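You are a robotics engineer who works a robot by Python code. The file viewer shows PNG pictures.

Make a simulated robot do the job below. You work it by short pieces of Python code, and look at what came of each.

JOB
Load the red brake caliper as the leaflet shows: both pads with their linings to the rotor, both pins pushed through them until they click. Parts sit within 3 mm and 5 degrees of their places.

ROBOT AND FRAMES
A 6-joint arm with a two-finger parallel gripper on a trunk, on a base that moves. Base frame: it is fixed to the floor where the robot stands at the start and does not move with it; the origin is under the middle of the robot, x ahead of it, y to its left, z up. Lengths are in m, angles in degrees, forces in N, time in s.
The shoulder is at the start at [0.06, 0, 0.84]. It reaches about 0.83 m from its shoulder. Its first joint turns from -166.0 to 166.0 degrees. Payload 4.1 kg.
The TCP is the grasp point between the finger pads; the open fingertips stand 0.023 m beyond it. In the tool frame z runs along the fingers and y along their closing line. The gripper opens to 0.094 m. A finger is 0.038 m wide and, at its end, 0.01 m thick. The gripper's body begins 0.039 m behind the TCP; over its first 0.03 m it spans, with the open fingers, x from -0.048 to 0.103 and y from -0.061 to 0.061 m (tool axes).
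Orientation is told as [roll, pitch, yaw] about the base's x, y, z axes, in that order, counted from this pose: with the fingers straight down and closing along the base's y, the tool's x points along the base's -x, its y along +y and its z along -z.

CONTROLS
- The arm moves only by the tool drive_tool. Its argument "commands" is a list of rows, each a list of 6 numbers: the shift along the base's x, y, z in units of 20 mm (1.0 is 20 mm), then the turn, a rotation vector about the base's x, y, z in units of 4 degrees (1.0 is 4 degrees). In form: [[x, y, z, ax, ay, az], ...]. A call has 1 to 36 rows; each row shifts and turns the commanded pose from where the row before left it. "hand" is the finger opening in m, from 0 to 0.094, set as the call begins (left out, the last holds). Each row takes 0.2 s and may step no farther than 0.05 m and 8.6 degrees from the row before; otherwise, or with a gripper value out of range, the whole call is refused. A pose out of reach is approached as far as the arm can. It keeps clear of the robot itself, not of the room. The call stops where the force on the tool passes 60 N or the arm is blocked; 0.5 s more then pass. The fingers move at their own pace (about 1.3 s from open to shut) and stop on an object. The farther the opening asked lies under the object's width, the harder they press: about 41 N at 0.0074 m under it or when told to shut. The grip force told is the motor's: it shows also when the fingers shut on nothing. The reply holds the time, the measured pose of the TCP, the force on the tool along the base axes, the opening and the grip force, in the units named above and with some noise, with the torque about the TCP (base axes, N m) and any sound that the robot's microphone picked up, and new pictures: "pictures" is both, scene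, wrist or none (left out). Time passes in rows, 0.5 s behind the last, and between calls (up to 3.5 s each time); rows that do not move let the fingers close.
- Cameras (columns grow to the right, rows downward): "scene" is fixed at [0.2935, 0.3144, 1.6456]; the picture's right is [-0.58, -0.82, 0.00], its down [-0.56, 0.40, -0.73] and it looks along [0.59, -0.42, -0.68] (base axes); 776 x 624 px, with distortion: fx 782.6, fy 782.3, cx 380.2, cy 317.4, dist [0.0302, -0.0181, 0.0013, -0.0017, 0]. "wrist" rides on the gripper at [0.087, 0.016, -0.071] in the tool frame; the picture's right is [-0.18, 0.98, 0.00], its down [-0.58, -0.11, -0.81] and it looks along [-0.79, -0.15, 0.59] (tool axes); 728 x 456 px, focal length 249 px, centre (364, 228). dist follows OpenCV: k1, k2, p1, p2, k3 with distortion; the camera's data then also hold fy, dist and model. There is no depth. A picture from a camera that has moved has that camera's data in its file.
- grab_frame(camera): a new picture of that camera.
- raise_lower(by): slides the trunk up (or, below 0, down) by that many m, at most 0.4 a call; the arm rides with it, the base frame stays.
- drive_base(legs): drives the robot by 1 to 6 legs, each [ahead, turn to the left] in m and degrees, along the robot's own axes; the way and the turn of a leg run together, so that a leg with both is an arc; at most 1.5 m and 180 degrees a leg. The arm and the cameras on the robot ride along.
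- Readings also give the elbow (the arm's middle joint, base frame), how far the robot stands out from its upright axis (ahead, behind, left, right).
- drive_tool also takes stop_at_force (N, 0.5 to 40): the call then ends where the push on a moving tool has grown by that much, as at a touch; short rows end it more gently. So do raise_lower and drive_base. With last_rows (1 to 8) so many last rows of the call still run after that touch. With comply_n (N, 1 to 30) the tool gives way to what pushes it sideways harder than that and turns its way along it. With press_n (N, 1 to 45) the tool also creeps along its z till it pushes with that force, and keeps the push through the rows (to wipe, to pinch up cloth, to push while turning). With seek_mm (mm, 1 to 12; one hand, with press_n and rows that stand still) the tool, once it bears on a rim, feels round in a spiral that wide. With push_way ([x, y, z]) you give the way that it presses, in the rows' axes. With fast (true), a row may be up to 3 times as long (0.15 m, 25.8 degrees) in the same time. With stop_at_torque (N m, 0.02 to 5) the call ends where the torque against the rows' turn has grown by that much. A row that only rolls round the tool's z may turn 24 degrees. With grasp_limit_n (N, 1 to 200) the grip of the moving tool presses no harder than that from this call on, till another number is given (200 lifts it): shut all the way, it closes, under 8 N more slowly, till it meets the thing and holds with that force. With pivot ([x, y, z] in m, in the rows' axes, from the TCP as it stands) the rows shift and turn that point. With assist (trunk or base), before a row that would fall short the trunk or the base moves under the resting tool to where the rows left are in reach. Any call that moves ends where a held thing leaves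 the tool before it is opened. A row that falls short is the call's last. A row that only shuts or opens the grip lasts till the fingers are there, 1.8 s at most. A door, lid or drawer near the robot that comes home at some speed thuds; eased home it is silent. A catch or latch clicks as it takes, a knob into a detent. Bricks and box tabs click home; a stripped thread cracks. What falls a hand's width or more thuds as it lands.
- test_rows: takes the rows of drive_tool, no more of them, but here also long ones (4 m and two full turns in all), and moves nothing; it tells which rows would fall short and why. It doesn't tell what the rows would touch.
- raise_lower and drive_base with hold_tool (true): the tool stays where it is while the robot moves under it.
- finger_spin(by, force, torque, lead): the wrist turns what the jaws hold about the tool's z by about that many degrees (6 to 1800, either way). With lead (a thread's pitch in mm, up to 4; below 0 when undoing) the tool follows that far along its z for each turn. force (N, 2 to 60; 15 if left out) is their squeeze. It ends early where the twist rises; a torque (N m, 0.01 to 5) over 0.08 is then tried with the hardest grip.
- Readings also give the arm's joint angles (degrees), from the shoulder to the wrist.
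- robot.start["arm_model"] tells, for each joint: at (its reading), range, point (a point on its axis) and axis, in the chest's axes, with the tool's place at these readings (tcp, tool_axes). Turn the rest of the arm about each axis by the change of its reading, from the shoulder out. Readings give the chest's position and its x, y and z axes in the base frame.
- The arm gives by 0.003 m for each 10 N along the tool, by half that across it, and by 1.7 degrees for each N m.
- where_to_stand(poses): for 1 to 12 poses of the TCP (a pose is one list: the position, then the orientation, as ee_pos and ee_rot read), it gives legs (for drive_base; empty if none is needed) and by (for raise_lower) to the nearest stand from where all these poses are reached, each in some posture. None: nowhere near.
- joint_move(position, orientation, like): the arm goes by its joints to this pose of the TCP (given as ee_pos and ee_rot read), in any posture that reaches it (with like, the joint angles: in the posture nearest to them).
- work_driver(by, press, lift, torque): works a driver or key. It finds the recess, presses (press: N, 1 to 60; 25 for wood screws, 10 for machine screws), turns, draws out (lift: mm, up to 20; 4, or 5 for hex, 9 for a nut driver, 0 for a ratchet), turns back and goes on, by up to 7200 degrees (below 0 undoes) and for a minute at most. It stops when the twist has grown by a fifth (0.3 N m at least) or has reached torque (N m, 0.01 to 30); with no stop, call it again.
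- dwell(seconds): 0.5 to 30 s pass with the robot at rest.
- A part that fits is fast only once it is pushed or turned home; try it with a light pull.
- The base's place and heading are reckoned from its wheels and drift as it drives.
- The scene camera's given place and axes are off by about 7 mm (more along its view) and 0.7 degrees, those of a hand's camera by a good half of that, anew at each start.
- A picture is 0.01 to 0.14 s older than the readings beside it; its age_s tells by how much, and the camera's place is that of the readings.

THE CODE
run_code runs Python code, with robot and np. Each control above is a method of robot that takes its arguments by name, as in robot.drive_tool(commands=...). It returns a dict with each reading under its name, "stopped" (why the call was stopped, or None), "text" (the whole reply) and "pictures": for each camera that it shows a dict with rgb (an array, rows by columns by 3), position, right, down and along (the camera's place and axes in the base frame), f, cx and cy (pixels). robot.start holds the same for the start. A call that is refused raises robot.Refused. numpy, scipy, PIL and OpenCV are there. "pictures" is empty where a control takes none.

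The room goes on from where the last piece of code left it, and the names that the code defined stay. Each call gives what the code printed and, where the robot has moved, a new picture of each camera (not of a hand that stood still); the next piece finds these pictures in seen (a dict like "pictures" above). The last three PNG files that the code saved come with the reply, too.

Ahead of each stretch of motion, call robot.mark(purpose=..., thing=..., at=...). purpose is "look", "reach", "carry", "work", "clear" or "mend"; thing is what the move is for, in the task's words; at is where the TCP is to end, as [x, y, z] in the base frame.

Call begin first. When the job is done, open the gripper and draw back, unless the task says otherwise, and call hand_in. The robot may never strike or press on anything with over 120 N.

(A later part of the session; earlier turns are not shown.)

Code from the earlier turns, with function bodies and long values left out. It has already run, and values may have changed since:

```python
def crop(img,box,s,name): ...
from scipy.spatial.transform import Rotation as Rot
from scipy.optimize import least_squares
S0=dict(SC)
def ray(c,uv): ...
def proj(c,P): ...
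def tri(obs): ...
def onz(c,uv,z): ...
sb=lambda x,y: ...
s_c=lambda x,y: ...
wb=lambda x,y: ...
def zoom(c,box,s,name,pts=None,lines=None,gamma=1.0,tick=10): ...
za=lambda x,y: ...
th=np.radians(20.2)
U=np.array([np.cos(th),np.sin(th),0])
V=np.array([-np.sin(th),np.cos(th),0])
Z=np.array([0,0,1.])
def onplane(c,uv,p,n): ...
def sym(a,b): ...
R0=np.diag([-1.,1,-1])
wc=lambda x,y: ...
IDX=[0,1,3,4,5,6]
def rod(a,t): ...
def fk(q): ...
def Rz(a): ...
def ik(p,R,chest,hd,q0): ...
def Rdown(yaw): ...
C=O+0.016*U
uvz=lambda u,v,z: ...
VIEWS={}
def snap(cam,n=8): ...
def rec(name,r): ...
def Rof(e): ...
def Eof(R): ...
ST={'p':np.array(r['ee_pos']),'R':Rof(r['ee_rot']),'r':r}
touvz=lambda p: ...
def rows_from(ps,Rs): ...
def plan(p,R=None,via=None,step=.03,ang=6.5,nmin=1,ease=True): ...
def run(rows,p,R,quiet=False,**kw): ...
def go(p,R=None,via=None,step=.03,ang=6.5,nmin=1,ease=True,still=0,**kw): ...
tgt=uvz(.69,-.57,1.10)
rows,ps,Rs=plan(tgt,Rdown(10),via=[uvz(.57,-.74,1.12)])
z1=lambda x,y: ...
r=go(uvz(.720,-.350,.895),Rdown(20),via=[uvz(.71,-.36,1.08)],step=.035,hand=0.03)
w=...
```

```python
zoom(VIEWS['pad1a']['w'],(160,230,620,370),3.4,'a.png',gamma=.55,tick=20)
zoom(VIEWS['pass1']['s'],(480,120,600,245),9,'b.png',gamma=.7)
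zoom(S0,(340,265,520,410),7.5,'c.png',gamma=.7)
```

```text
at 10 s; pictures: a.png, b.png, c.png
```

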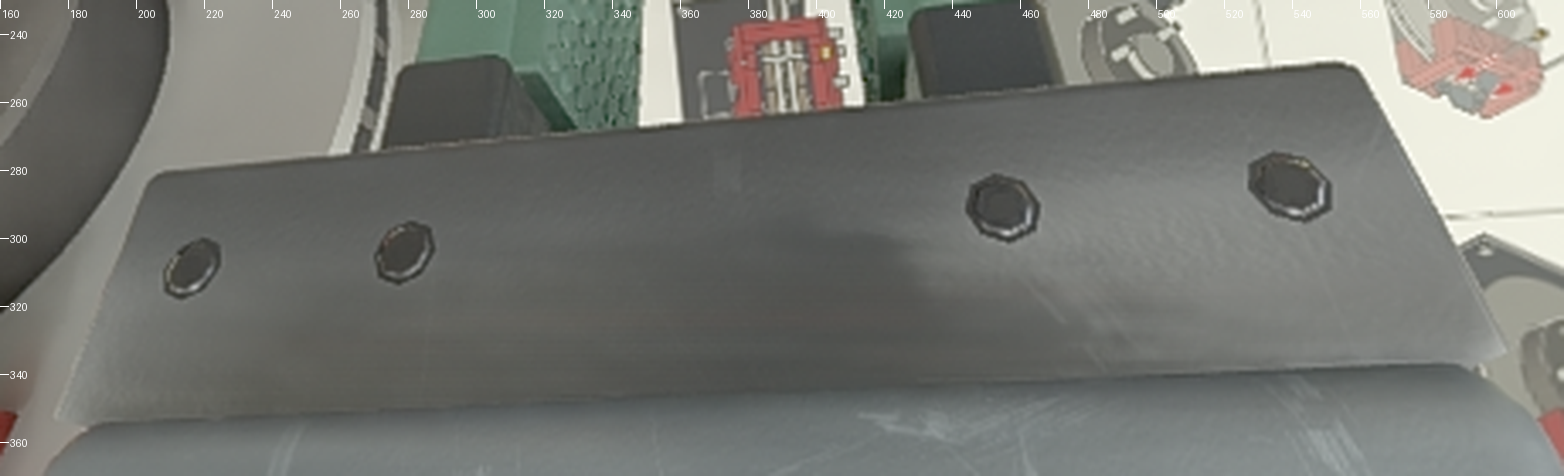

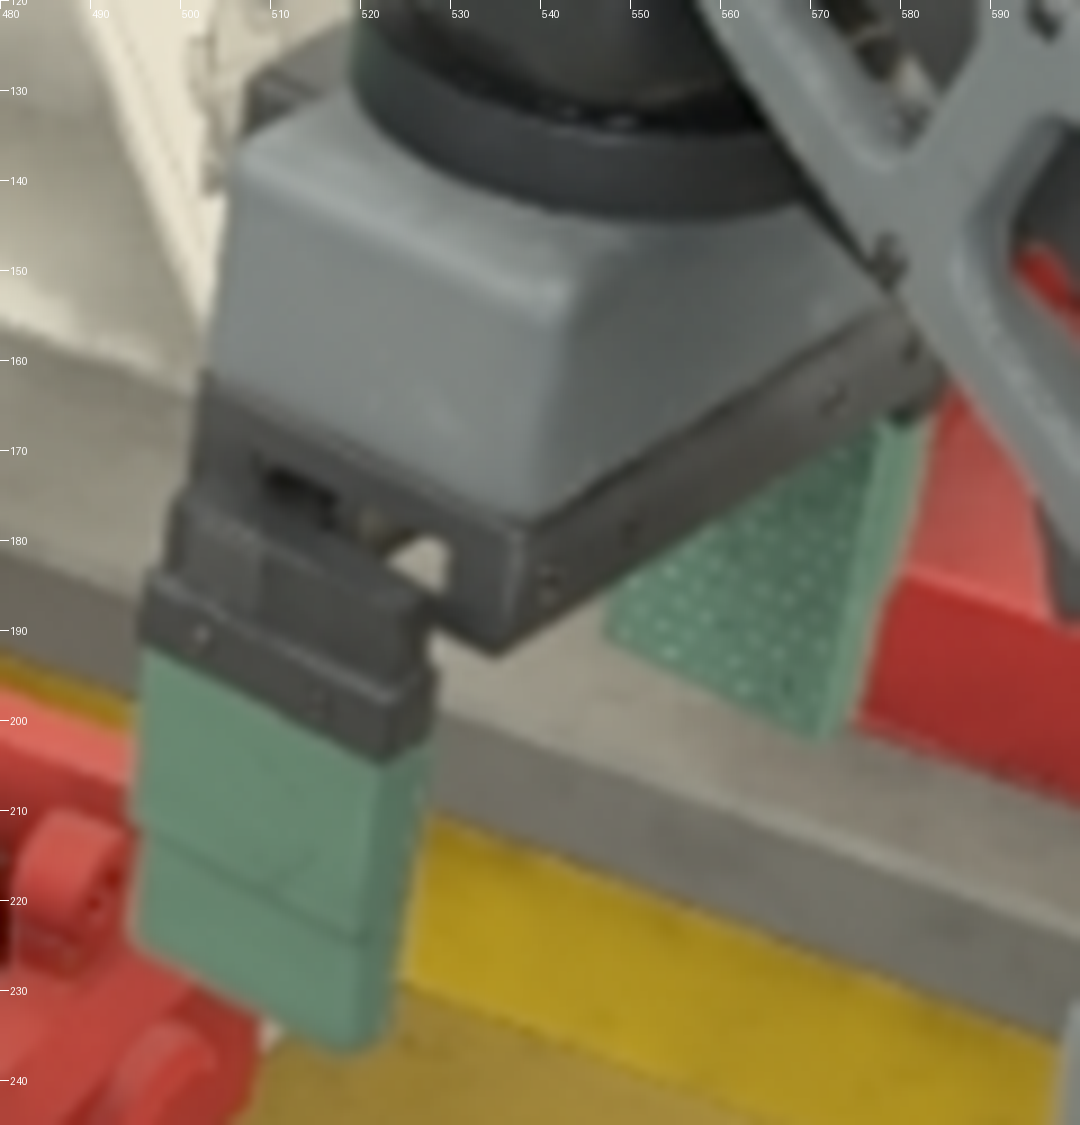

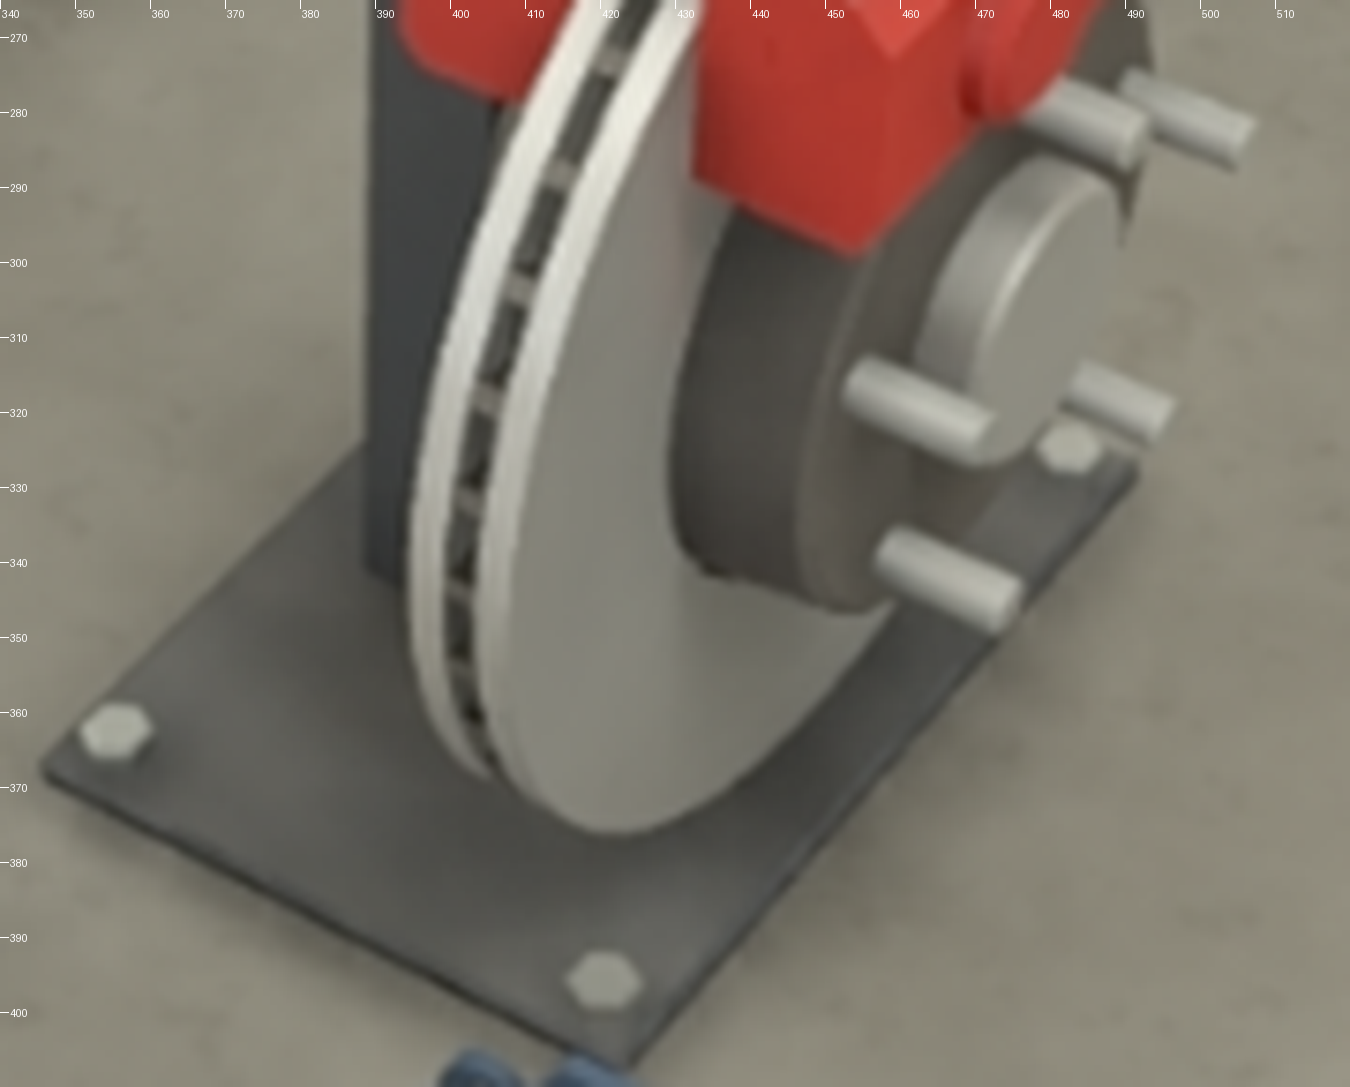

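```python
MT=np.array([0.0872,0.0165,-0.070])
MR=np.mean([Rof(v['r']['ee_rot']).T@np.c_[v['w']['right'],v['w']['down'],v['w']['along']] for v in VIEWS.values()],0); MR=Rot.from_matrix(MR).as_matrix()
def toolread(w):
    Rc=Rot.from_matrix(np.c_[w['right'],w['down'],w['along']]).as_matrix(); R=Rc@MR.T; return w['position']-R@MT,R
def rv(v):
    t=np.sqrt(v[0]**2+v[1]**2+v[2]**2); return np.eye(3) if t<1e-12 else rod(np.asarray(v)/t,t)
PAR={};PRI={};OBS=[];D=np.pi/180
def par(n,v,s): PAR[n]=np.array(v,float);PRI[n]=(np.array(v,float),np.ones(len(v))*s)
par('sc',[0]*6,np.array([.03,.03,.01,D,D,3*D])); par('wc',[0]*6,np.array([.004]*3+[.5*D]*3)); par('foc',[0,0],np.array([.004,.004]))
par('stand',[*(C-.012*U)[:2],1.010,th],np.array([.05,.05,.05,.1]))
for n,v in dict(holeO=[.04],holeI=[.029],hs=[.031],edge=[.051,.072,-.02],top=[.042,-.011],low=[-.06],bro=[.041,.065,.004],bri=[.054],bolt=[-.016,.105,.095,-.263],stud=[-.075,-.135,.055],
   pt=[.0025],lf=[.0135],lt=[-.015],tab=[.014,.018],lc=[.045,-.023],pc=[.046,-.02],screw=[.03,.043,.023,-.045],rail=[.03,.052,-.039]).items(): par(n,v,.02)
par('fing',[.018,0,.023],np.array([.001,.001,.0005]))
TR={}
def addview(n,sp=.0003,sr=.06):
    TR[n]=toolread(VIEWS[n]['w']); par('v_'+n,[0]*6,np.array([sp]*3+[sr*D]*3))
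def toolpose(P,n):
    p,R=TR[n];d=P['v_'+n];return p+d[:3],rv(d[3:])@R
def mkcam(base,p,R,f):
    c=dict(base);c.update(position=p,right=R[:,0],down=R[:,1],along=R[:,2],f=base['f']*(1+f))
    if 'fy' in c:c['fy']=base['fy']*(1+f)
    return c
SR=Rot.from_matrix(np.c_[S0['right'],S0['down'],S0['along']]).as_matrix()
def cam(P,n,k):
    if k=='s': return mkcam(VIEWS[n]['s'],S0['position']+P['sc'][:3],rv(P['sc'][3:])@SR,P['foc'][0])
    p,R=toolpose(P,n); return mkcam(VIEWS[n]['w'],p+R@(MT+P['wc'][:3]),R@rv(P['wc'][3:])@MR,P['foc'][1])
def frame(P,f,n):
    if f=='world': return np.zeros(3),np.eye(3)
    if f=='stand': return P['stand'][:3],rod(Z,P['stand'][3])
    if f=='tool': return toolpose(P,n)
    if f.startswith('held'):
        p,R=toolpose(P,n); return p+R@P[f][:3],R@rv(P[f][3:])@R0
    return P[f][:3],rod(Z,P[f][5])@rv([P[f][3],P[f][4],0])
def pt(P,k,a=1,b=1,w=0):
    if k=='holeO':return [a*P[k][0],b*P['hs'][0],0]
    if k=='holeI':return [a*P[k][0],b*P['hs'][0],0]
    if k=='edge':return P[k]*[a,b,1]
    if k=='top':return [a*P[k][0],b*P['edge'][1],P[k][1]]
    if k=='low':return [a*P['edge'][0],b*P['edge'][1],P[k][0]]
    if k=='bro':return P[k]*[a,b,1]
    if k=='bri':return [a*P['bro'][0],b*P[k][0],P['bro'][2]]
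    if k=='bolt':return [P[k][0 if a<0 else 1],b*P[k][2],P[k][3]]
    if k=='stud':return [P[k][0],P[k][2]*np.sin(a*72*D),P[k][1]+P[k][2]*np.cos(a*72*D)]
    if k=='groove':return [0,P['lf'][0] if b>0 else P['pt'][0],P['lt'][0]]
    if k=='lc':return [a*P[k][0],P['lf'][0] if b>0 else P['pt'][0],P[k][1]]
    if k in('pc','tab'):return [a*P[k][0],b*P['pt'][0],P[k][1]]
    if k=='ph':return [a*P['hs'][0],b*P['pt'][0],0]
    if k=='screw':return [P[k][0],b*P[k][a],P[k][3]]
    if k=='rail':return P[k]*[a,b,1]
    if k=='fing':return [a*P[k][0],b*(w/2+P[k][1]),P[k][2]]
    if k in EXTRA:return EXTRA[k](P,a,b)
    return P[k]
EXTRA={}
def obs(view,k,fr,org,s,items,sig=.4):
    for key,xy in items: OBS.append((view,k,fr,key,np.array(org)+np.array(xy)/s,sig))
def pj(c,X):
    d=X-c['position'];z=d@c['along'];x=d@c['right']/z;y=d@c['down']/z
    if 'dist' in c:
        k1,k2,p1,p2,_=c['dist'];r2=x*x+y*y;g=1+k1*r2+k2*r2*r2
        x,y=x*g+2*p1*x*y+p2*(r2+2*x*x),y*g+p1*(r2+2*y*y)+2*p2*x*y
        return np.array([x*c['f']+c['cx'],y*c['fy']+c['cy']])
    return np.array([x*c['f']+c['cx'],y*c['f']+c['cy']])
def resid(P):
    cc={};ff={};out=[]
    for view,k,fr,key,uv,sig in OBS:
        if (view,k) not in cc:cc[view,k]=cam(P,view,k)
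        if (fr,view) not in ff:ff[fr,view]=frame(P,fr,view)
        p,R=ff[fr,view];out.append((pj(cc[view,k],p+R@np.array(pt(P,*key)))-uv)/sig)
    return np.array(out)
def solve(show=None,thr=2.5):
    ks=list(PAR);ix=np.cumsum([0]+[len(PAR[k]) for k in ks])
    un=lambda x:{k:x[ix[i]:ix[i+1]] for i,k in enumerate(ks)}
    m=np.concatenate([PRI[k][0] for k in ks]);s=np.concatenate([PRI[k][1] for k in ks])
    f=lambda x:np.r_[resid(un(x)).ravel(),(x-m)/s]
    r=least_squares(f,np.concatenate([PAR[k] for k in ks]),x_scale='jac',loss='soft_l1',f_scale=2,max_nfev=25)
    PAR.update(un(r.x));sd=un(np.sqrt(np.diag(np.linalg.inv(r.jac.T@r.jac))))
    e=resid(PAR);print('rms',np.sqrt((e**2).mean()))
    for o,x in zip(OBS,e):
        if np.abs(x).max()>thr:print('  out',o[:4],(x*o[5]).round(1))
    for k in (ks if show is None else show):print(k,PAR[k],'+-',sd[k])
addview('pass1');addview('pad1a')
par('pad1',[*uvz(.712,-.349,.803),0,0,th],np.array([.03]*3+[D,D,.1]));par('pad2',[*uvz(.712,-.409,.803),0,0,th],np.array([.03]*3+[D,D,.1]))
obs('start','s','stand',(385,180),10,[(('holeO',-1,1),(832,624)),(('holeO',-1,-1),(1062,398)),(('holeI',1,1),(402,444)),(('edge',-1,1),(742,925)),(('edge',-1,-1),(1260,400)),(('top',-1,1),(685,855)),(('bro',-1,1),(722,732)),(('bro',-1,-1),(1188,254)),(('bri',-1,1),(764,690)),(('bri',-1,-1),(1150,292)),(('bro',1,1),(190,512)),(('bro',1,-1),(688,64)),(('bri',1,1),(232,470)),(('bri',1,-1),(650,102)),(('low',-1,1),(690,1192)),(('edge',1,1),(88,660))])
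obs('pass1','w','stand',(270,130),6.5,[(('holeO',-1,1),(924,324)),(('holeO',-1,-1),(512,440)),(('holeI',1,1),(1018,602)),(('holeI',1,-1),(672,683)),(('edge',-1,1),(1196,75)),(('edge',-1,-1),(254,372)),(('top',-1,1),(1219,170)),(('top',-1,-1),(279,447)),(('bro',-1,1),(1183,267)),(('bro',-1,-1),(308,509)),(('bri',-1,1),(1091,292)),(('bri',-1,-1),(376,490)),(('bro',1,1),(1230,620)),(('bri',1,1),(1160,631)),(('bro',1,-1),(530,768)),(('low',-1,-1),(283,204))])
obs('pass1','w','stand',(300,0),5.5,[(('low',-1,1),(797,639)),(('bolt',-1,1),(757,322)),(('bolt',-1,-1),(145,577)),(('stud',0),(379,640)),(('stud',1),(621,443)),(('stud',2),(503,355)),(('stud',3),(247,466)),(('stud',4),(157,632))])
obs('pass1','w','pad2',(300,0),5.5,[(('ph',1,-1),(1118,185))],.7);obs('pass1','w','pad1',(300,0),5.5,[(('ph',1,-1),(1424,52))],.7)
obs('pad1a','w','stand',(0,130),4.5,[(('bolt',-1,1),(1173,137)),(('bolt',-1,-1),(550,247)),(('stud',2),(597,270)),(('stud',3),(323,320)),(('stud',1),(481,543)),(('low',-1,1),(462,991))],.5)
obs('start','s','stand',(340,265),7.5,[(('bolt',-1,1),(604,980)),(('bolt',-1,-1),(1068,448)),(('bolt',1,1),(116,730))],.3)
obs('start','s','stand',(340,265),7.5,[(('stud',2),(1012,608)),(('stud',1),(988,444)),(('stud',3),(1167,422)),(('stud',4),(1245,144)),(('stud',0),(1138,144))],.7)
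obs('pad1a','w','pad2',(250,0),7,[(('groove',0,1),(452,870)),(('groove',0,-1),(367,884)),(('lc',-1,1),(286,379)),(('lc',-1,-1),(190,402)),(('pc',-1,1),(168,402)),(('pc',-1,-1),(121,411)),(('ph',-1,1),(222,662)),(('tab',-1,1),(262,944)),(('tab',-1,-1),(220,951)),(('tab',1,1),(367,1159)),(('tab',1,-1),(330,1164))])
obs('pad1a','w','pad1',(250,0),7,[(('groove',0,1),(951,770)),(('groove',0,-1),(864,784)),(('lc',-1,1),(880,233)),(('lc',-1,-1),(776,252)),(('pc',-1,1),(770,252)),(('pc',-1,-1),(716,262)),(('tab',-1,1),(843,832)),(('tab',-1,-1),(795,840)),(('tab',1,1),(892,1071)),(('tab',1,-1),(849,1077))])
obs('pad1a','s','pad1',(340,330),6,[(('groove',0,1),(331,780)),(('groove',0,-1),(350,757)),(('ph',-1,1),(475,782)),(('ph',1,1),(241,655)),(('lc',-1,1),(506,900)),(('lc',-1,-1),(527,877)),(('lc',1,1),(157,712)),(('tab',-1,1),(417,682)),(('tab',1,1),(307,630))],.5)
obs('pad1a','s','pad2',(340,330),6,[(('groove',0,1),(477,607)),(('groove',0,-1),(496,586)),(('ph',-1,1),(617,608)),(('lc',-1,1),(648,727)),(('lc',-1,-1),(668,702)),(('tab',-1,1),(558,516))],.5)
obs('start','s','pad2',(290,390),5.5,[(('ph',1,1),(630,118))],.5)
obs('pass1','s','tool',(480,120),9,[(('screw',1,1),(549,583)),(('screw',2,1),(630,527)),(('screw',2,-1),(836,398)),(('screw',1,-1),(912,348)),(('rail',1,1),(496,658)),(('fing',1,-1,.0939),(815,742)),(('fing',-1,-1,.0939),(602,636))],.6)
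obs('pad1a','s','tool',(340,330),6,[(('rail',1,1),(424,521)),(('screw',1,1),(456,467)),(('screw',2,1),(503,415))],.6)
obs('pad1a','w','tool',(160,230),3.4,[(('screw',1,-1),(191,267)),(('screw',2,-1),(405,251)),(('screw',2,1),(1003,206)),(('screw',1,1),(1290,185))],.5)
obs('pad1a','w','tool',(160,230),3.4,[(('rail',1,1),(1355,60)),(('rail',1,-1),(150,174))],1.2)
obs('pass1','w','tool',(170,100),3.4,[(('fing',1,1,.0939),(1060,88)),(('fing',-1,1,.0939),(1014,300)),(('fing',1,-1,.0939),(322,213)),(('fing',-1,-1,.0939),(428,380))],.8)
obs('pad1a','w','tool',(240,60),5.5,[(('fing',1,1,.0297),(892,435)),(('fing',1,-1,.0297),(502,503)),(('fing',-1,-1,.0297),(605,790))],.8)
solve()
for k in ['stand','pad1','pad2']:print(k,touvz(PAR[k][:3]),PAR[k][3:]/D)
print(touvz(TR['pad1a'][0]),Eof(TR['pad1a'][1]),touvz(TR['pass1'][0]),Eof(TR['pass1'][1]))
```

```text
rms 3.2404106149156156
  out ('start', 's', 'stand', ('edge', -1, 1)) [-1.8  0.9]
  out ('start', 's', 'stand', ('bro', -1, -1)) [ 1.  -0.1]
  out ('start', 's', 'stand', ('bri', 1, 1)) [ 1.1 -0.4]
  out ('start', 's', 'stand', ('low', -1, 1)) [ 1.2 -1. ]
  out ('start', 's', 'stand', ('edge', 1, 1)) [2.5 1.1]
  out ('pass1', 'w', 'stand', ('low', -1, -1)) [ 1.  -0.9]
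  out ('pass1', 'w', 'stand', ('bolt', -1, 1)) [-1.8  1.3]
  out ('pass1', 'w', 'stand', ('stud', 2)) [-0.3  1.1]
  out ('pass1', 'w', 'pad2', ('ph', 1, -1)) [ 3.6 -1.1]
  out ('pass1', 'w', 'pad1', ('ph', 1, -1)) [2.5 0.5]
  out ('pad1a', 'w', 'stand', ('low', -1, 1)) [-1.3 -0.3]
  out ('pad1a', 'w', 'pad2', ('groove', 0, 1)) [-1.8 -0.5]
  out ('pad1a', 'w', 'pad2', ('groove', 0, -1)) [-1.7  0.3]
  out ('pad1a', 'w', 'pad2', ('pc', -1, 1)) [ 7.3 -0.8]
  out ('pad1a', 'w', 'pad2', ('pc', -1, -1)) [ 6.6 -0.1]
  out ('pad1a', 'w', 'pad2', ('ph', -1, 1)) [-2.   0.1]
  out ('pad1a', 'w', 'pad2', ('tab', -1, 1)) [ 1.6 -0.4]
  out ('pad1a', 'w', 'pad2', ('tab', 1, 1)) [ 1.8 -0.2]
  out ('pad1a', 'w', 'pad1', ('tab', -1, 1)) [ 1.7 -0.4]
  out ('pad1a', 's', 'pad1', ('groove', 0, 1)) [ 1.5 -0.6]
  out ('pad1a', 's', 'pad1', ('groove', 0, -1)) [ 2.5 -1.8]
  out ('pad1a', 's', 'pad1', ('ph', -1, 1)) [ 1.4 -1.5]
  out ('pad1a', 's', 'pad1', ('ph', 1, 1)) [ 1.4 -2. ]
  out ('pad1a', 's', 'pad1', ('lc', 1, 1)) [4.4 1.4]
  out ('pad1a', 's', 'pad1', ('tab', 1, 1)) [1.5 0.5]
  out ('pad1a', 's', 'pad2', ('lc', -1, 1)) [-1.6  0.5]
  out ('pad1a', 's', 'pad2', ('tab', -1, 1)) [-1.2  1.6]
  out ('pass1', 's', 'tool', ('screw', 1, 1)) [-5.7  0.6]
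  out ('pass1', 's', 'tool', ('screw', 2, 1)) [-4.6  0.2]
  out ('pass1', 's', 'tool', ('screw', 2, -1)) [-3.9 -1.2]
  out ('pass1', 's', 'tool', ('screw', 1, -1)) [-3.  -1.8]
  out ('pass1', 's', 'tool', ('fing', 1, -1, 0.0939)) [-5.8  2.6]
  out ('pass1', 's', 'tool', ('fing', -1, -1, 0.0939)) [-8.   1.6]
  out ('pad1a', 's', 'tool', ('rail', 1, 1)) [-1.9  1.3]
  out ('pad1a', 's', 'tool', ('screw', 1, 1)) [-8.5  2.6]
  out ('pad1a', 's', 'tool', ('screw', 2, 1)) [-7.3  0.9]
  out ('pad1a', 'w', 'tool', ('screw', 2, -1)) [-1.3  0.3]
  out ('pad1a', 'w', 'tool', ('screw', 2, 1)) [-1.5 -0.4]
  out ('pad1a', 'w', 'tool', ('rail', 1, 1)) [-3.5 -0.2]
  out ('pad1a', 'w', 'tool', ('rail', 1, -1)) [-3.4  1.7]
  out ('pass1', 'w', 'tool', ('fing', 1, -1, 0.0939)) [2.6 1.7]
  out ('pass1', 'w', 'tool', ('fing', -1, -1, 0.0939)) [3.4 1.3]
  out ('pad1a', 'w', 'tool', ('fing', 1, 1, 0.0297)) [ 5.1 -0.1]
  out ('pad1a', 'w', 'tool', ('fing', 1, -1, 0.0297)) [-4.3  2.1]
  out ('pad1a', 'w', 'tool', ('fing', -1, -1, 0.0297)) [-2.4  2.5]
sc [ 0.0009  0.0005 -0.0012 -0.0001  0.0013 -0.0025] +- [0.006  0.0063 0.0058 0.0031 0.0031 0.0055]
wc [ 0.0023 -0.0033 -0.0003 -0.0034  0.0041  0.0212] +- [0.002  0.0006 0.0034 0.0023 0.0035 0.0048]
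foc [ 0.0123 -0.0202] +- [0.0076 0.006 ]
stand [ 0.9425 -0.2736  1.0069  0.3413] +- [0.0031 0.0008 0.0037 0.0052]
holeO [0.0382] +- [0.0005]
holeI [0.0293] +- [0.0006]
hs [0.0308] +- [0.0003]
edge [ 0.0476  0.072  -0.0209] +- [0.0006 0.0005 0.0006]
top [ 0.0398 -0.0113] +- [0.0006 0.0007]
low [-0.0639] +- [0.0008]
bro [0.0403 0.0636 0.0043] +- [0.0003 0.0004 0.0004]
bri [0.0523] +- [0.0004]
bolt [-0.0154  0.1056  0.0941 -0.2613] +- [0.001  0.0014 0.0006 0.0016]
stud [-0.0634 -0.1373  0.0539] +- [0.0008 0.0009 0.0004]
pt [0.0028] +- [0.0001]
lf [0.0125] +- [0.0003]
lt [-0.0144] +- [0.0008]
tab [0.0128 0.0168] +- [0.0002 0.0008]
lc [ 0.0427 -0.0267] +- [0.0005 0.0012]
pc [ 0.0395 -0.0388] +- [0.002  0.0065]
screw [ 0.0301  0.0419  0.0229 -0.0475] +- [0.0022 0.001  0.0006 0.0035]
rail [ 0.0347  0.046  -0.0412] +- [0.0021 0.0007 0.0035]
fing [0.0199 0.0048 0.0308] +- [0.0005 0.001  0.0039]
v_pass1 [-0.0079  0.0005  0.0001  0.0089 -0.0027  0.0017] +- [0.0022 0.0004 0.0003 0.0028 0.0019 0.0015]
v_pad1a [-0.0018 -0.001   0.0025  0.0021  0.     -0.005 ] +- [0.0016 0.0008 0.0014 0.0016 0.001  0.0026]
pad1 [ 0.7993 -0.0817  0.8091 -0.0289  0.0065  0.3368] +- [0.0026 0.0011 0.0044 0.0102 0.0106 0.0089]
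pad2 [ 0.8181 -0.1343  0.8088 -0.0757  0.001   0.3316] +- [0.0027 0.001  0.0045 0.0156 0.0111 0.0123]
stand [ 0.7901 -0.5823  1.0069] [19.5579]
pad1 [ 0.7219 -0.3527  0.8091] [-1.6566  0.3737 19.2984]
pad2 [ 0.7214 -0.4086  0.8088] [-4.3387  0.0551 18.9985]
[ 0.7209 -0.351   0.8963] [-0.1689  0.1482 19.9744] [ 0.6905 -0.5684  1.0991] [-0.2737  0.0107  9.8303]
at 10 s; pictures: none, as the robot has not moved
```

```python
def solve(show=None,thr=2.5,it=8):
    ks=list(PAR);ix=np.cumsum([0]+[len(PAR[k]) for k in ks])
    un=lambda x:{k:x[ix[i]:ix[i+1]] for i,k in enumerate(ks)}
    m=np.concatenate([PRI[k][0] for k in ks]);s=np.concatenate([PRI[k][1] for k in ks])
    f=lambda x:resid(un(x)).ravel()
    x=np.concatenate([PAR[k] for k in ks])
    for i in range(it):
        e=f(x);J=np.array([(f(x+1e-6*d)-e)/1e-6 for d in np.eye(len(x))]).T
        w=np.ones(len(e)) if i<3 else 1/(1+(e/2.5)**2)
        H=J.T@(J*w[:,None])+np.diag(1/s**2);x=x-np.linalg.solve(H,J.T@(w*e)+(x-m)/s**2)
    PAR.update(un(x));sd=un(np.sqrt(np.diag(np.linalg.inv(H))))
    e=resid(PAR);print('rms',np.sqrt((e**2).mean()))
    for o,x in zip(OBS,e):
        if np.abs(x).max()>thr:print('  out',o[:4],(x*o[5]).round(1))
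    for k in (ks if show is None else show):print(k,PAR[k],'+-',sd[k])
for k in PAR:PAR[k]=PRI[k][0].copy()
solve()
for k in ['stand','pad1','pad2']:print(k,touvz(PAR[k][:3]),PAR[k][3:]/D)
```

```text
rms 0.9445656825700465
  out ('start', 's', 'stand', ('low', -1, 1)) [ 2.9 -2.9]
sc [-0.0025  0.0059 -0.0002 -0.0031 -0.0028  0.0161] +- [0.0033 0.0034 0.003  0.0021 0.0022 0.0027]
wc [-0.0039 -0.0053 -0.0001 -0.0052 -0.0009  0.0044] +- [0.0006 0.0002 0.0008 0.0011 0.0024 0.0021]
foc [-0.0002 -0.0023] +- [0.0036 0.0029]
stand [ 0.9674 -0.2712  0.9995  0.3626] +- [0.0007 0.0004 0.0009 0.0024]
holeO [0.0403] +- [0.0004]
holeI [0.0295] +- [0.0005]
hs [0.0319] +- [0.0002]
edge [ 0.0518  0.0738 -0.0201] +- [0.0003 0.0002 0.0005]
top [ 0.0423 -0.0113] +- [0.0005 0.0006]
low [-0.0614] +- [0.0005]
bro [0.0418 0.0659 0.0043] +- [0.0002 0.0002 0.0004]
bri [0.0543] +- [0.0002]
bolt [-0.0168  0.1079  0.0971 -0.2669] +- [0.0007 0.001  0.0003 0.0008]
stud [-0.0677 -0.1377  0.0549] +- [0.0004 0.0005 0.0002]
pt [0.0024] +- [0.0001]
lf [0.0124] +- [0.0002]
lt [-0.0122] +- [0.0005]
tab [0.014  0.0212] +- [0.0001 0.0005]
lc [ 0.0479 -0.0212] +- [0.0003 0.0007]
pc [ 0.0503 -0.0146] +- [0.0003 0.0009]
screw [ 0.0262  0.0392  0.0215 -0.0483] +- [0.0006 0.0003 0.0002 0.0008]
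rail [ 0.0253  0.0472 -0.0394] +- [0.0007 0.0004 0.0008]
fing [0.018  0.0009 0.023 ] +- [0.0002 0.0003 0.0005]
v_pass1 [-0.      0.0002  0.0002  0.0002 -0.0002  0.0004] +- [0.0003 0.0003 0.0003 0.0009 0.001  0.0009]
v_pad1a [ 0.     -0.0002 -0.0002  0.      0.0004 -0.0004] +- [0.0003 0.0003 0.0003 0.0009 0.001  0.0009]
pad1 [ 0.8187 -0.0762  0.7872  0.0144  0.0005  0.3655] +- [0.0007 0.0004 0.0012 0.0067 0.0078 0.005 ]
pad2 [ 0.8399 -0.1325  0.7873  0.0076 -0.0041  0.3584] +- [0.0008 0.0004 0.0013 0.0087 0.009  0.0072]
stand [ 0.8143 -0.5886  0.9995] [20.773]
pad1 [ 0.7421 -0.3542  0.7872] [ 0.8223  0.0293 20.9434]
pad2 [ 0.7425 -0.4144  0.7873] [ 0.4379 -0.2358 20.5321]
at 10 s; pictures: none, as the robot has not moved
```

```python
OBS[:]=[o for o in OBS if o[:4]!=('start','s','stand',('low',-1,1))]
PRI['foc']=(np.zeros(2),np.array([.002,.002]))
def where():
    p,R=toolread(snap('wrist',1)); print('cam-read uvz',touvz(p),'err mm',touvz(p-ST['p'])*1000,'rot err',Rot.from_matrix(R@ST['R'].T).as_rotvec(degrees=True)); return p,R
ST['p']=ST['p']+uvz(.0007,0,0)
robot.mark(purpose='reach',thing='first brake pad',at=list(uvz(.7421,-.3543,.812)))
r=go(uvz(.7421,-.3543,.8115),Rdown(20.8),via=[uvz(.742,-.3543,.865)],step=.02,nmin=6,hand=0.024,still=1,quiet=True)
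where();rec('pad1b',r)
def padlines(P,f,n):
    p,R=frame(P,f,n);L=[]
    for k in ('tab','pc','lc'):
        for a in(1,-1):L.append([p+R@pt(P,k,a,b) for b in(1,-1)])
    L.append([p+R@pt(P,'groove',0,b) for b in(1,-1)]);return L
addview('pad1b')
zoom(cam(PAR,'pad1b','w'),(250,60,470,280),5.5,'a.png',gamma=.7,lines=padlines(PAR,'pad1','pad1b')+padlines(PAR,'pad2','pad1b'))
```

```text
stopped None uvz [ 0.7425 -0.354   0.8087] err mm [ 0.446   0.3285 -2.8   ] rot err [-0.2577  0.1166 -0.2997] F uvz [0.6862 0.7065 0.    ]
cam-read uvz [ 0.7414 -0.3526  0.8095] err mm [-0.6566  1.7071 -1.9867] rot err [-0.3321  0.1306 -0.2762]
at 12 s; pictures: scene, wrist, a.png
```

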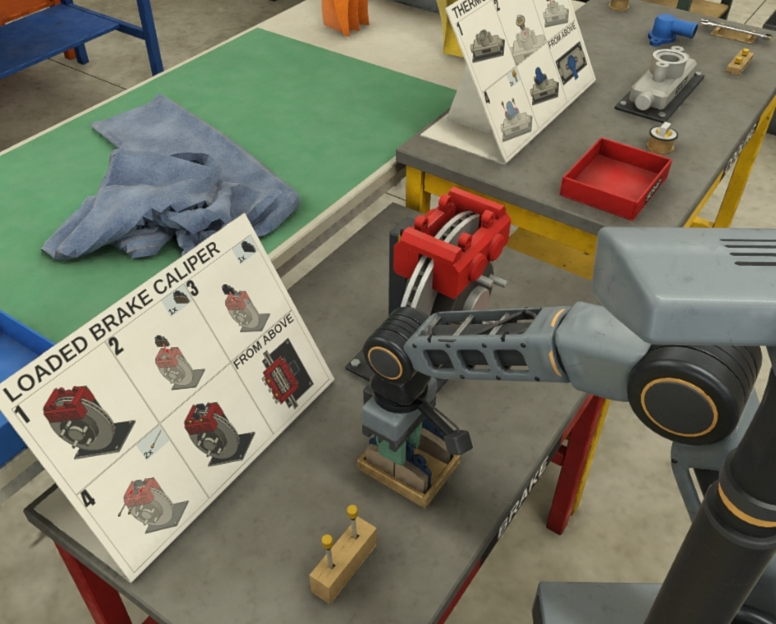

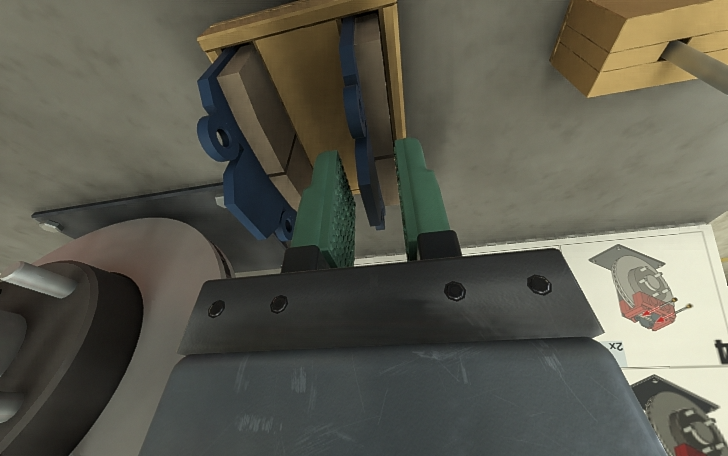

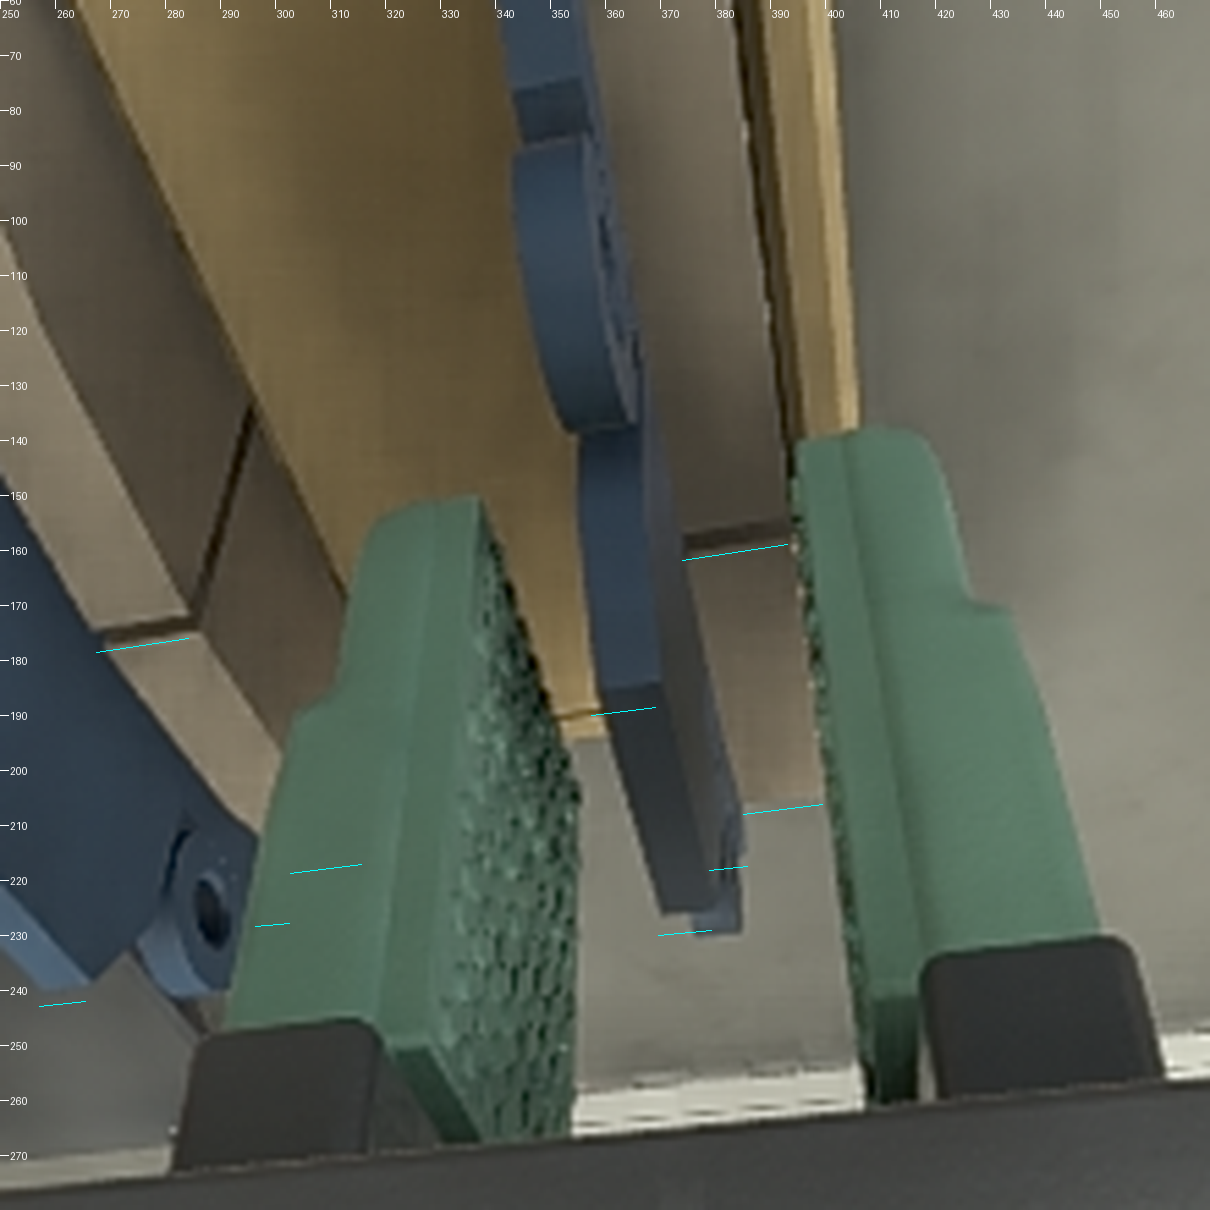

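```python
zoom(cam(PAR,'pad1b','w'),(190,0,410,245),5.5,'a.png',gamma=.65)
zoom(cam(PAR,'pad1b','w'),(0,180,240,330),5,'b.png',gamma=.65)
```

```text
at 12 s; pictures: a.png, b.png
```

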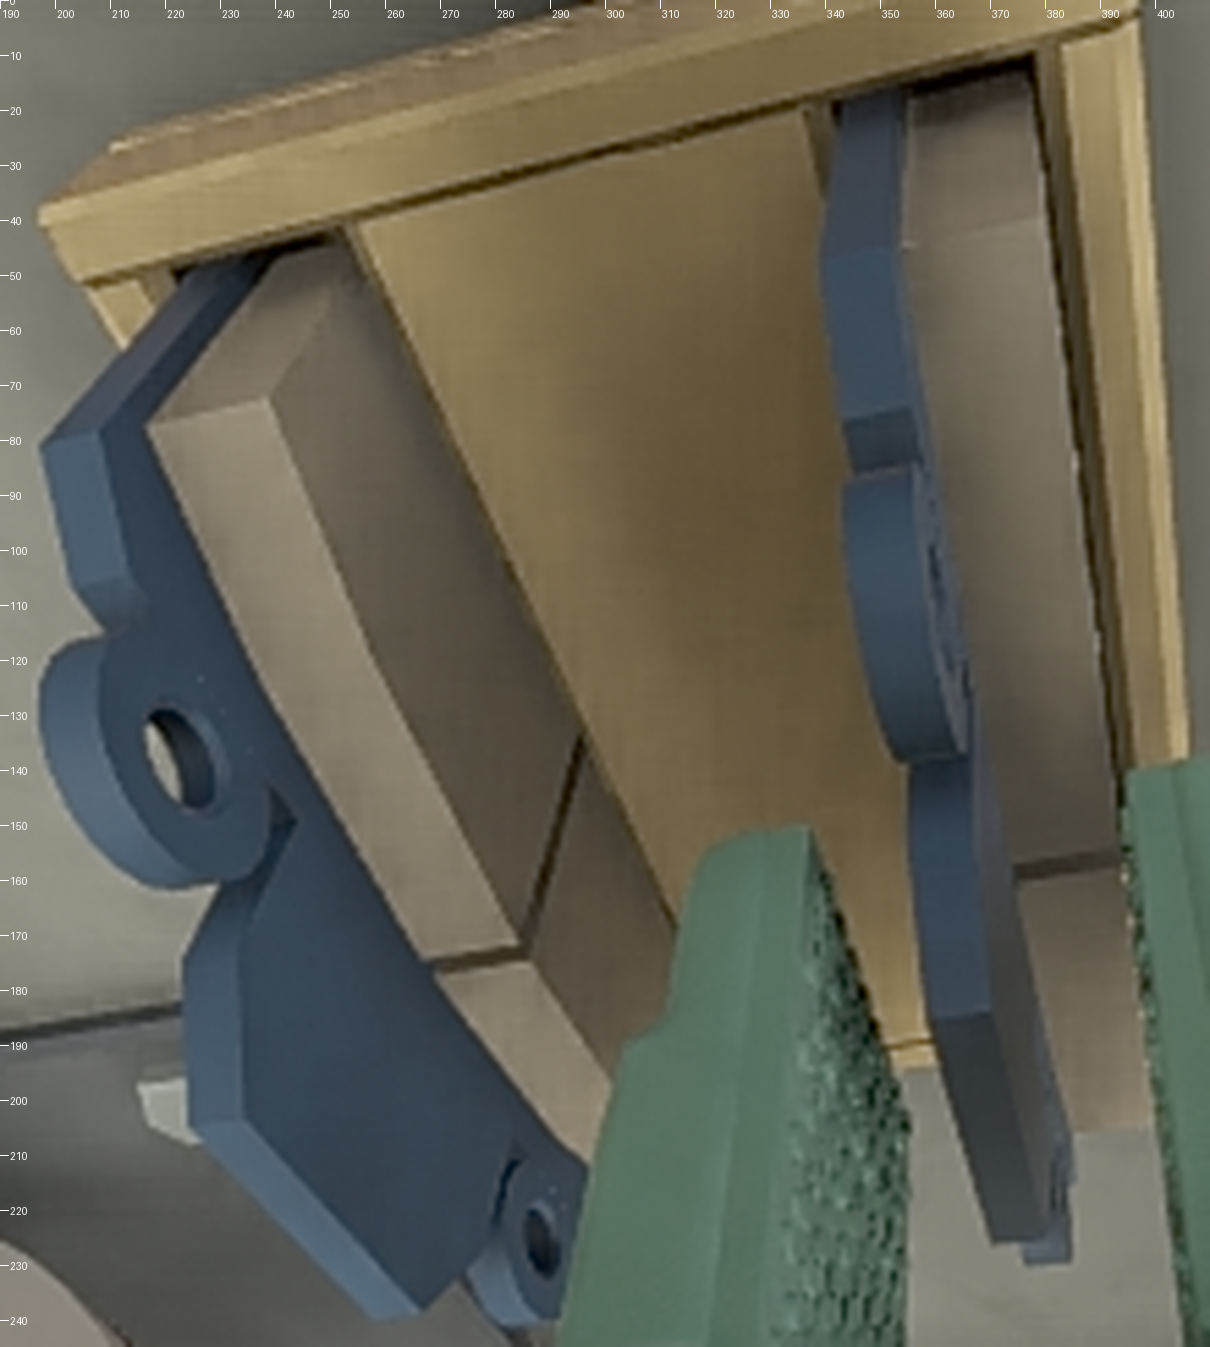

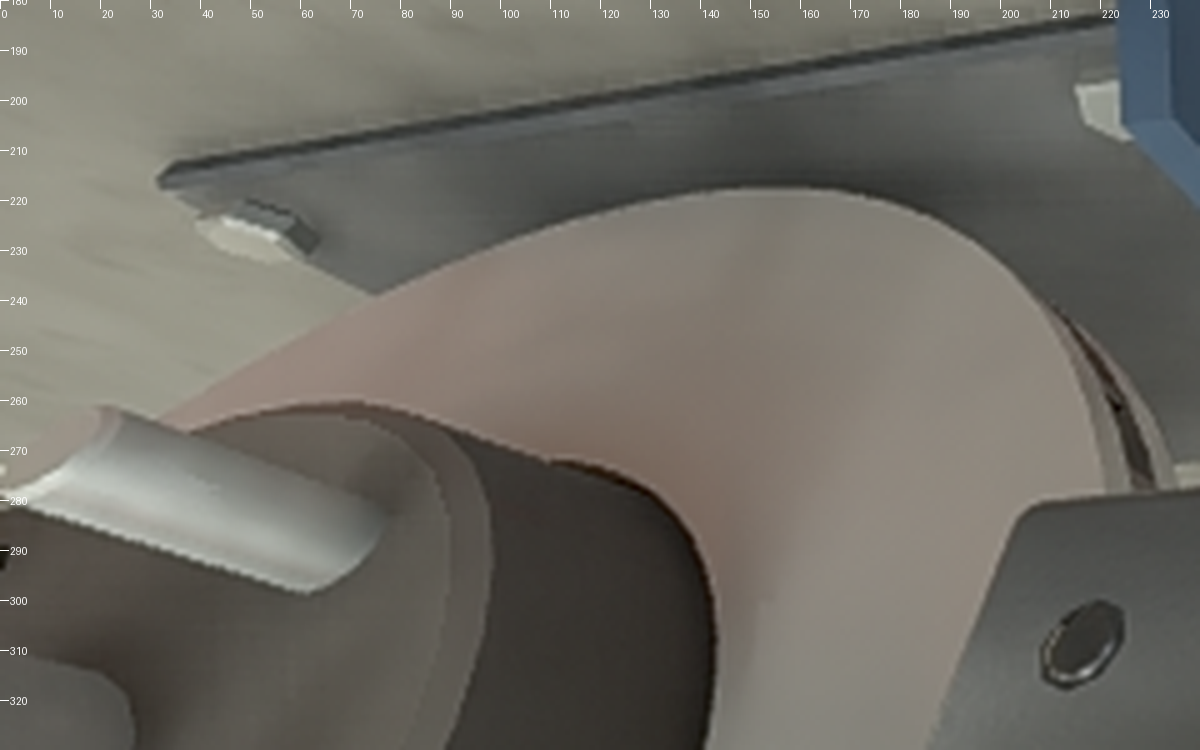

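```python
par('cs',[.001],.001); EXTRA['phc']=lambda P,a,b:[a*P['hs'][0],b*(P['pt'][0]-P['cs'][0]),0]
OBS[:]=[(o[0],o[1],o[2],('phc',)+o[3][1:],o[4],o[5]) if o[3][0]=='ph' else o for o in OBS]
obs('pad1b','w','pad2',(190,0),5.5,[(('groove',0,1),(525,952)),(('groove',0,-1),(430,968)),(('lc',-1,1),(267,398)),(('lc',-1,-1),(146,427)),(('pc',-1,1),(99,430)),(('pc',-1,-1),(39,444)),(('phc',-1,1),(180,760)),(('phc',1,1),(542,1241)),(('tab',-1,1),(243,1120)),(('tab',-1,-1),(189,1127)),(('tab',1,1),(424,1313)),(('tab',1,-1),(377,1321))])
obs('pad1b','w','pad1',(190,0),5.5,[(('groove',0,1),(1122,856)),(('groove',0,-1),(1013,872)),(('lc',-1,1),(1046,217)),(('lc',-1,-1),(906,249)),(('pc',-1,1),(892,245)),(('pc',-1,-1),(820,260)),(('tab',-1,1),(990,1010)),(('tab',-1,-1),(927,1018)),(('tab',1,1),(1044,1238)),(('tab',1,-1),(991,1244)),(('lc',1,-1),(1073,1135))])
obs('pad1b','w','stand',(0,180),5,[(('bolt',-1,-1),(248,240))],.6)
obs('pad1b','w','tool',(250,60),5.5,[(('fing',1,1,.0238),(795,442)),(('fing',1,-1,.0238),(481,495)),(('fing',-1,-1,.0238),(582,788))],.8)
print(r['width'])
solve()
for k in ['stand','pad1','pad2']:print(k,touvz(PAR[k][:3]),PAR[k][3:]/D)
p,R=toolpose(PAR,'pad1b');print(R.T@(PAR['pad1'][:3]-p))
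```

```text
0.0235
rms 0.6943784057955105
sc [-0.0022  0.008   0.0012 -0.0043 -0.0007  0.016 ] +- [0.0027 0.0028 0.0021 0.0019 0.0019 0.0026]
wc [-0.0042 -0.0053 -0.0004 -0.0054  0.0021  0.0043] +- [0.0005 0.0002 0.0007 0.001  0.002  0.002 ]
foc [-0.     -0.0013] +- [0.0019 0.0017]
stand [ 0.9677 -0.2712  0.9989  0.3629] +- [0.0006 0.0004 0.0008 0.0023]
holeO [0.0403] +- [0.0004]
holeI [0.0294] +- [0.0005]
hs [0.0321] +- [0.0001]
edge [ 0.0519  0.0739 -0.02  ] +- [0.0003 0.0002 0.0005]
top [ 0.0424 -0.0113] +- [0.0005 0.0006]
low [-0.0613] +- [0.0005]
bro [0.0418 0.066  0.0043] +- [0.0002 0.0002 0.0004]
bri [0.0544] +- [0.0002]
bolt [-0.0175  0.1072  0.0974 -0.2671] +- [0.0006 0.0009 0.0003 0.0007]
stud [-0.0681 -0.1377  0.055 ] +- [0.0004 0.0005 0.0002]
pt [0.0024] +- [0.]
lf [0.0127] +- [0.0001]
lt [-0.0113] +- [0.0003]
tab [0.0141 0.0219] +- [0.0001 0.0003]
lc [ 0.0483 -0.0199] +- [0.0002 0.0004]
pc [ 0.0506 -0.0139] +- [0.0002 0.0004]
screw [ 0.0259  0.0393  0.0216 -0.0483] +- [0.0006 0.0003 0.0002 0.0007]
rail [ 0.0248  0.0474 -0.0394] +- [0.0006 0.0004 0.0007]
fing [0.018  0.0008 0.023 ] +- [0.0002 0.0002 0.0005]
v_pass1 [-0.      0.0002  0.0002 -0.0001 -0.0005  0.0005] +- [0.0003 0.0003 0.0003 0.0009 0.0009 0.0009]
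v_pad1a [-0.0005 -0.0002 -0.0005 -0.0004  0.0007 -0.0002] +- [0.0002 0.0002 0.0002 0.0009 0.0009 0.0008]
pad1 [ 0.8186 -0.0762  0.7848  0.0098  0.0062  0.3628] +- [0.0006 0.0003 0.0009 0.0036 0.0051 0.003 ]
pad2 [ 0.8398 -0.1324  0.7851  0.0114  0.0052  0.3635] +- [0.0006 0.0003 0.0009 0.0057 0.0056 0.0047]
v_pad1b [ 0.0006 -0.0001  0.0003  0.0009  0.0001 -0.0003] +- [0.0002 0.0002 0.0003 0.0009 0.001  0.0009]
cs [0.0007] +- [0.0002]
stand [ 0.8145 -0.5886  0.9989] [20.7908]
pad1 [ 0.742  -0.3542  0.7848] [ 0.5602  0.3571 20.7871]
pad2 [ 0.7424 -0.4142  0.7851] [ 0.6521  0.2954 20.8243]
[-0.0001 -0.0012  0.025 ]
at 12 s; pictures: none, as the robot has not moved
```

```python
r=go(ST['p']-.001*V,hand=0.0,still=3,quiet=True);print(r['width'],r['gripper_force'])
robot.mark(purpose='carry',thing='first brake pad',at=list(uvz(.8405,-.5883,1.024)))
r=go(ST['p']+.04*Z,step=.012,nmin=4,still=2)
where()
```

```text
stopped None uvz [ 0.7417 -0.3529  0.8101] err mm [-0.4385  2.3998 -1.4   ] rot err [-0.2581  0.1157  0.1003] F uvz [ 0.0248 -0.2222 -0.5   ]
0.0048 41.0
time: 14.9
ee_pos: [0.8176, -0.0764, 0.8527]
ee_rot: [-0.3, 0.2, 21.0]
force: [0.5, -0.2, -3.5]
mean force: [-0.52, -0.13, -2.95]
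ft_torque: [-0.02, -0.02, 0.01]
width: 0.0048
gripper_force: 40.9
joint angles: [-57.2, 17.9, 0.0, 94.8, -0.2, 67.5, 1.4]
elbow: [0.5163, -0.2001, 1.1283]
joints allow a turn about the tool's z of: [170.0, -170.0]
trunk travel left (down, up): [-0.27, 0.32]
robot x, y, heading: [0.3474, -0.214, -34.8]
stands out: [0.361, 0.263, 0.435, 0.268]
chest position: [0.3487, -0.2147, 0.8403]
chest axes: [[0.8199, -0.5725, 0.0], [0.5725, 0.8199, -0.0002], [0.0001, 0.0001, 1.0]]
stopped None uvz [ 0.7409 -0.354   0.8527] err mm [-1.1689  1.2833  1.2   ] rot err [-0.3516  0.0798  0.2005] F uvz [ 0.4002 -0.3603 -3.5   ]
cam-read uvz [ 0.7416 -0.355   0.8535] err mm [-0.4516  0.3244  1.9877] rot err [-0.1811  0.1071  0.15  ]
at 15 s; pictures: scene, wrist
```

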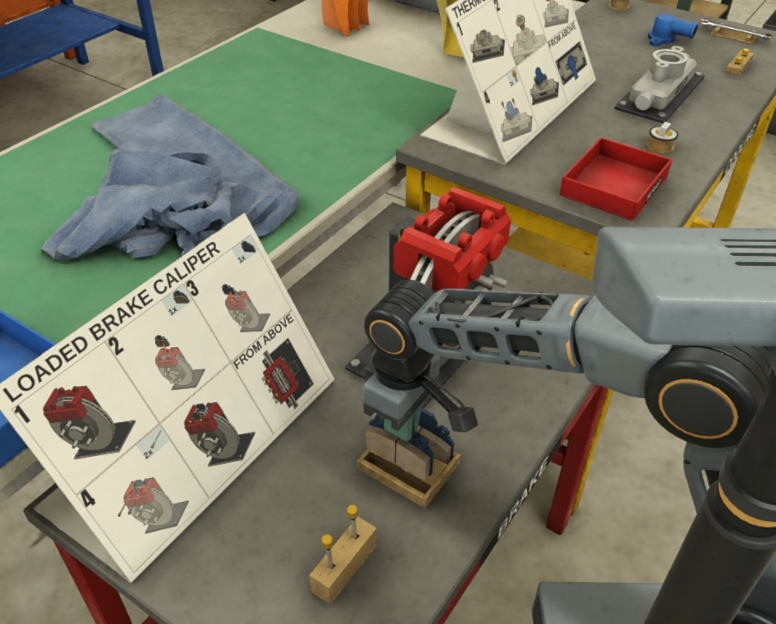

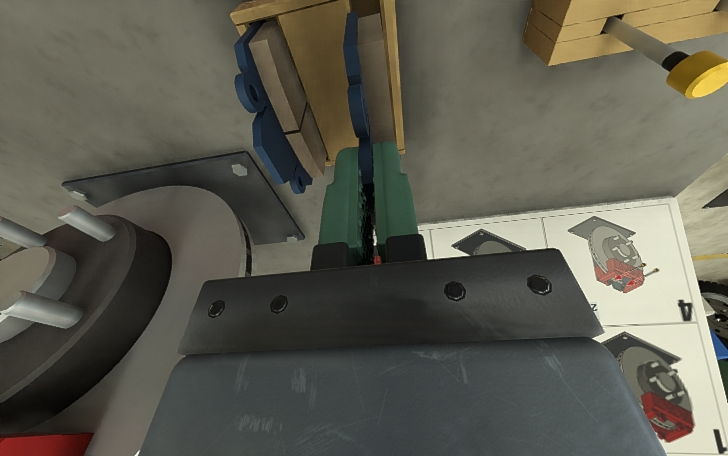

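```python
rec('lift1',r)
r=robot.raise_lower(by=0.26);print(r['text']);ST['p']=ST['p']+.26*Z
where()
tgt=uvz(.840,-.5883,1.113);Rin=Rdown(110.8)
rows,ps,Rs=plan(tgt,Rin,via=[uvz(.79,-.47,1.125)]);t=robot.test_rows(commands=rows)['text'];print(t)
if 'every row' in t:
    r=run(rows+[[0.]*6]*2,tgt,Rin);where();rec('in1',r);addview('in1')
    zoom(cam(PAR,'in1','w'),(250,0,500,220),5.5,'a.png',gamma=.7)
    zoom(cam(PAR,'in1','s'),(380,90,530,280),6,'b.png',gamma=.7)
```

```text
time: 18.5
ee_pos: [0.8178, -0.0765, 1.1108]
ee_rot: [-0.3, 0.3, 21.0]
force: [0.4, 0.9, -3.6]
ft_torque: [0.0, 0.01, -0.01]
width: 0.0048
gripper_force: 40.8
joint angles: [-57.2, 18.1, 0.0, 95.0, -0.2, 67.1, 1.4]
elbow: [0.5163, -0.1982, 1.3878]
trunk travel left (down, up): [-0.53, 0.06]
robot x, y, heading: [0.3474, -0.214, -34.8]
stands out: [0.362, 0.263, 0.435, 0.268]
chest position: [0.3475, -0.214, 1.1018]
chest axes: [[0.8199, -0.5725, -0.0001], [0.5725, 0.8199, -0.0004], [0.0003, 0.0002, 1.0]]
cam-read uvz [ 0.7401 -0.3535  1.1109] err mm [-1.991   1.8403 -0.6428] rot err [-0.3131  0.1697  0.1192]
every row is in reach
time: 22.8
ee_pos: [0.9889, -0.2614, 1.1138]
ee_rot: [-0.1, 0.1, 110.9]
force: [0.4, -0.1, -3.3]
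mean force: [0.16, -0.11, -3.1]
ft_torque: [0.0, 0.0, 0.03]
width: 0.0048
gripper_force: 40.4
joint angles: [-33.6, 47.4, 0.0, 48.0, 0.1, 84.5, -112.2]
elbow: [0.6495, -0.2552, 1.2876]
joints allow a turn about the tool's z of: [280.0, -60.0]
trunk travel left (down, up): [-0.53, 0.06]
robot x, y, heading: [0.3474, -0.214, -34.8]
stands out: [0.643, 0.263, 0.384, 0.268]
chest position: [0.3475, -0.2141, 1.1018]
chest axes: [[0.8199, -0.5725, -0.0002], [0.5725, 0.8199, -0.0003], [0.0004, 0.0001, 1.0]]
stopped None uvz [ 0.8378 -0.5868  1.1138] err mm [-2.1852  1.5125  0.8   ] rot err [-0.0579 -0.129   0.1001] F uvz [ 0.3409 -0.232  -3.3   ]
cam-read uvz [ 0.8381 -0.587   1.1135] err mm [-1.9239  1.2504  0.5214] rot err [-0.034  -0.0992 -0.0362]
at 23 s; pictures: scene, wrist, a.png, b.png
```

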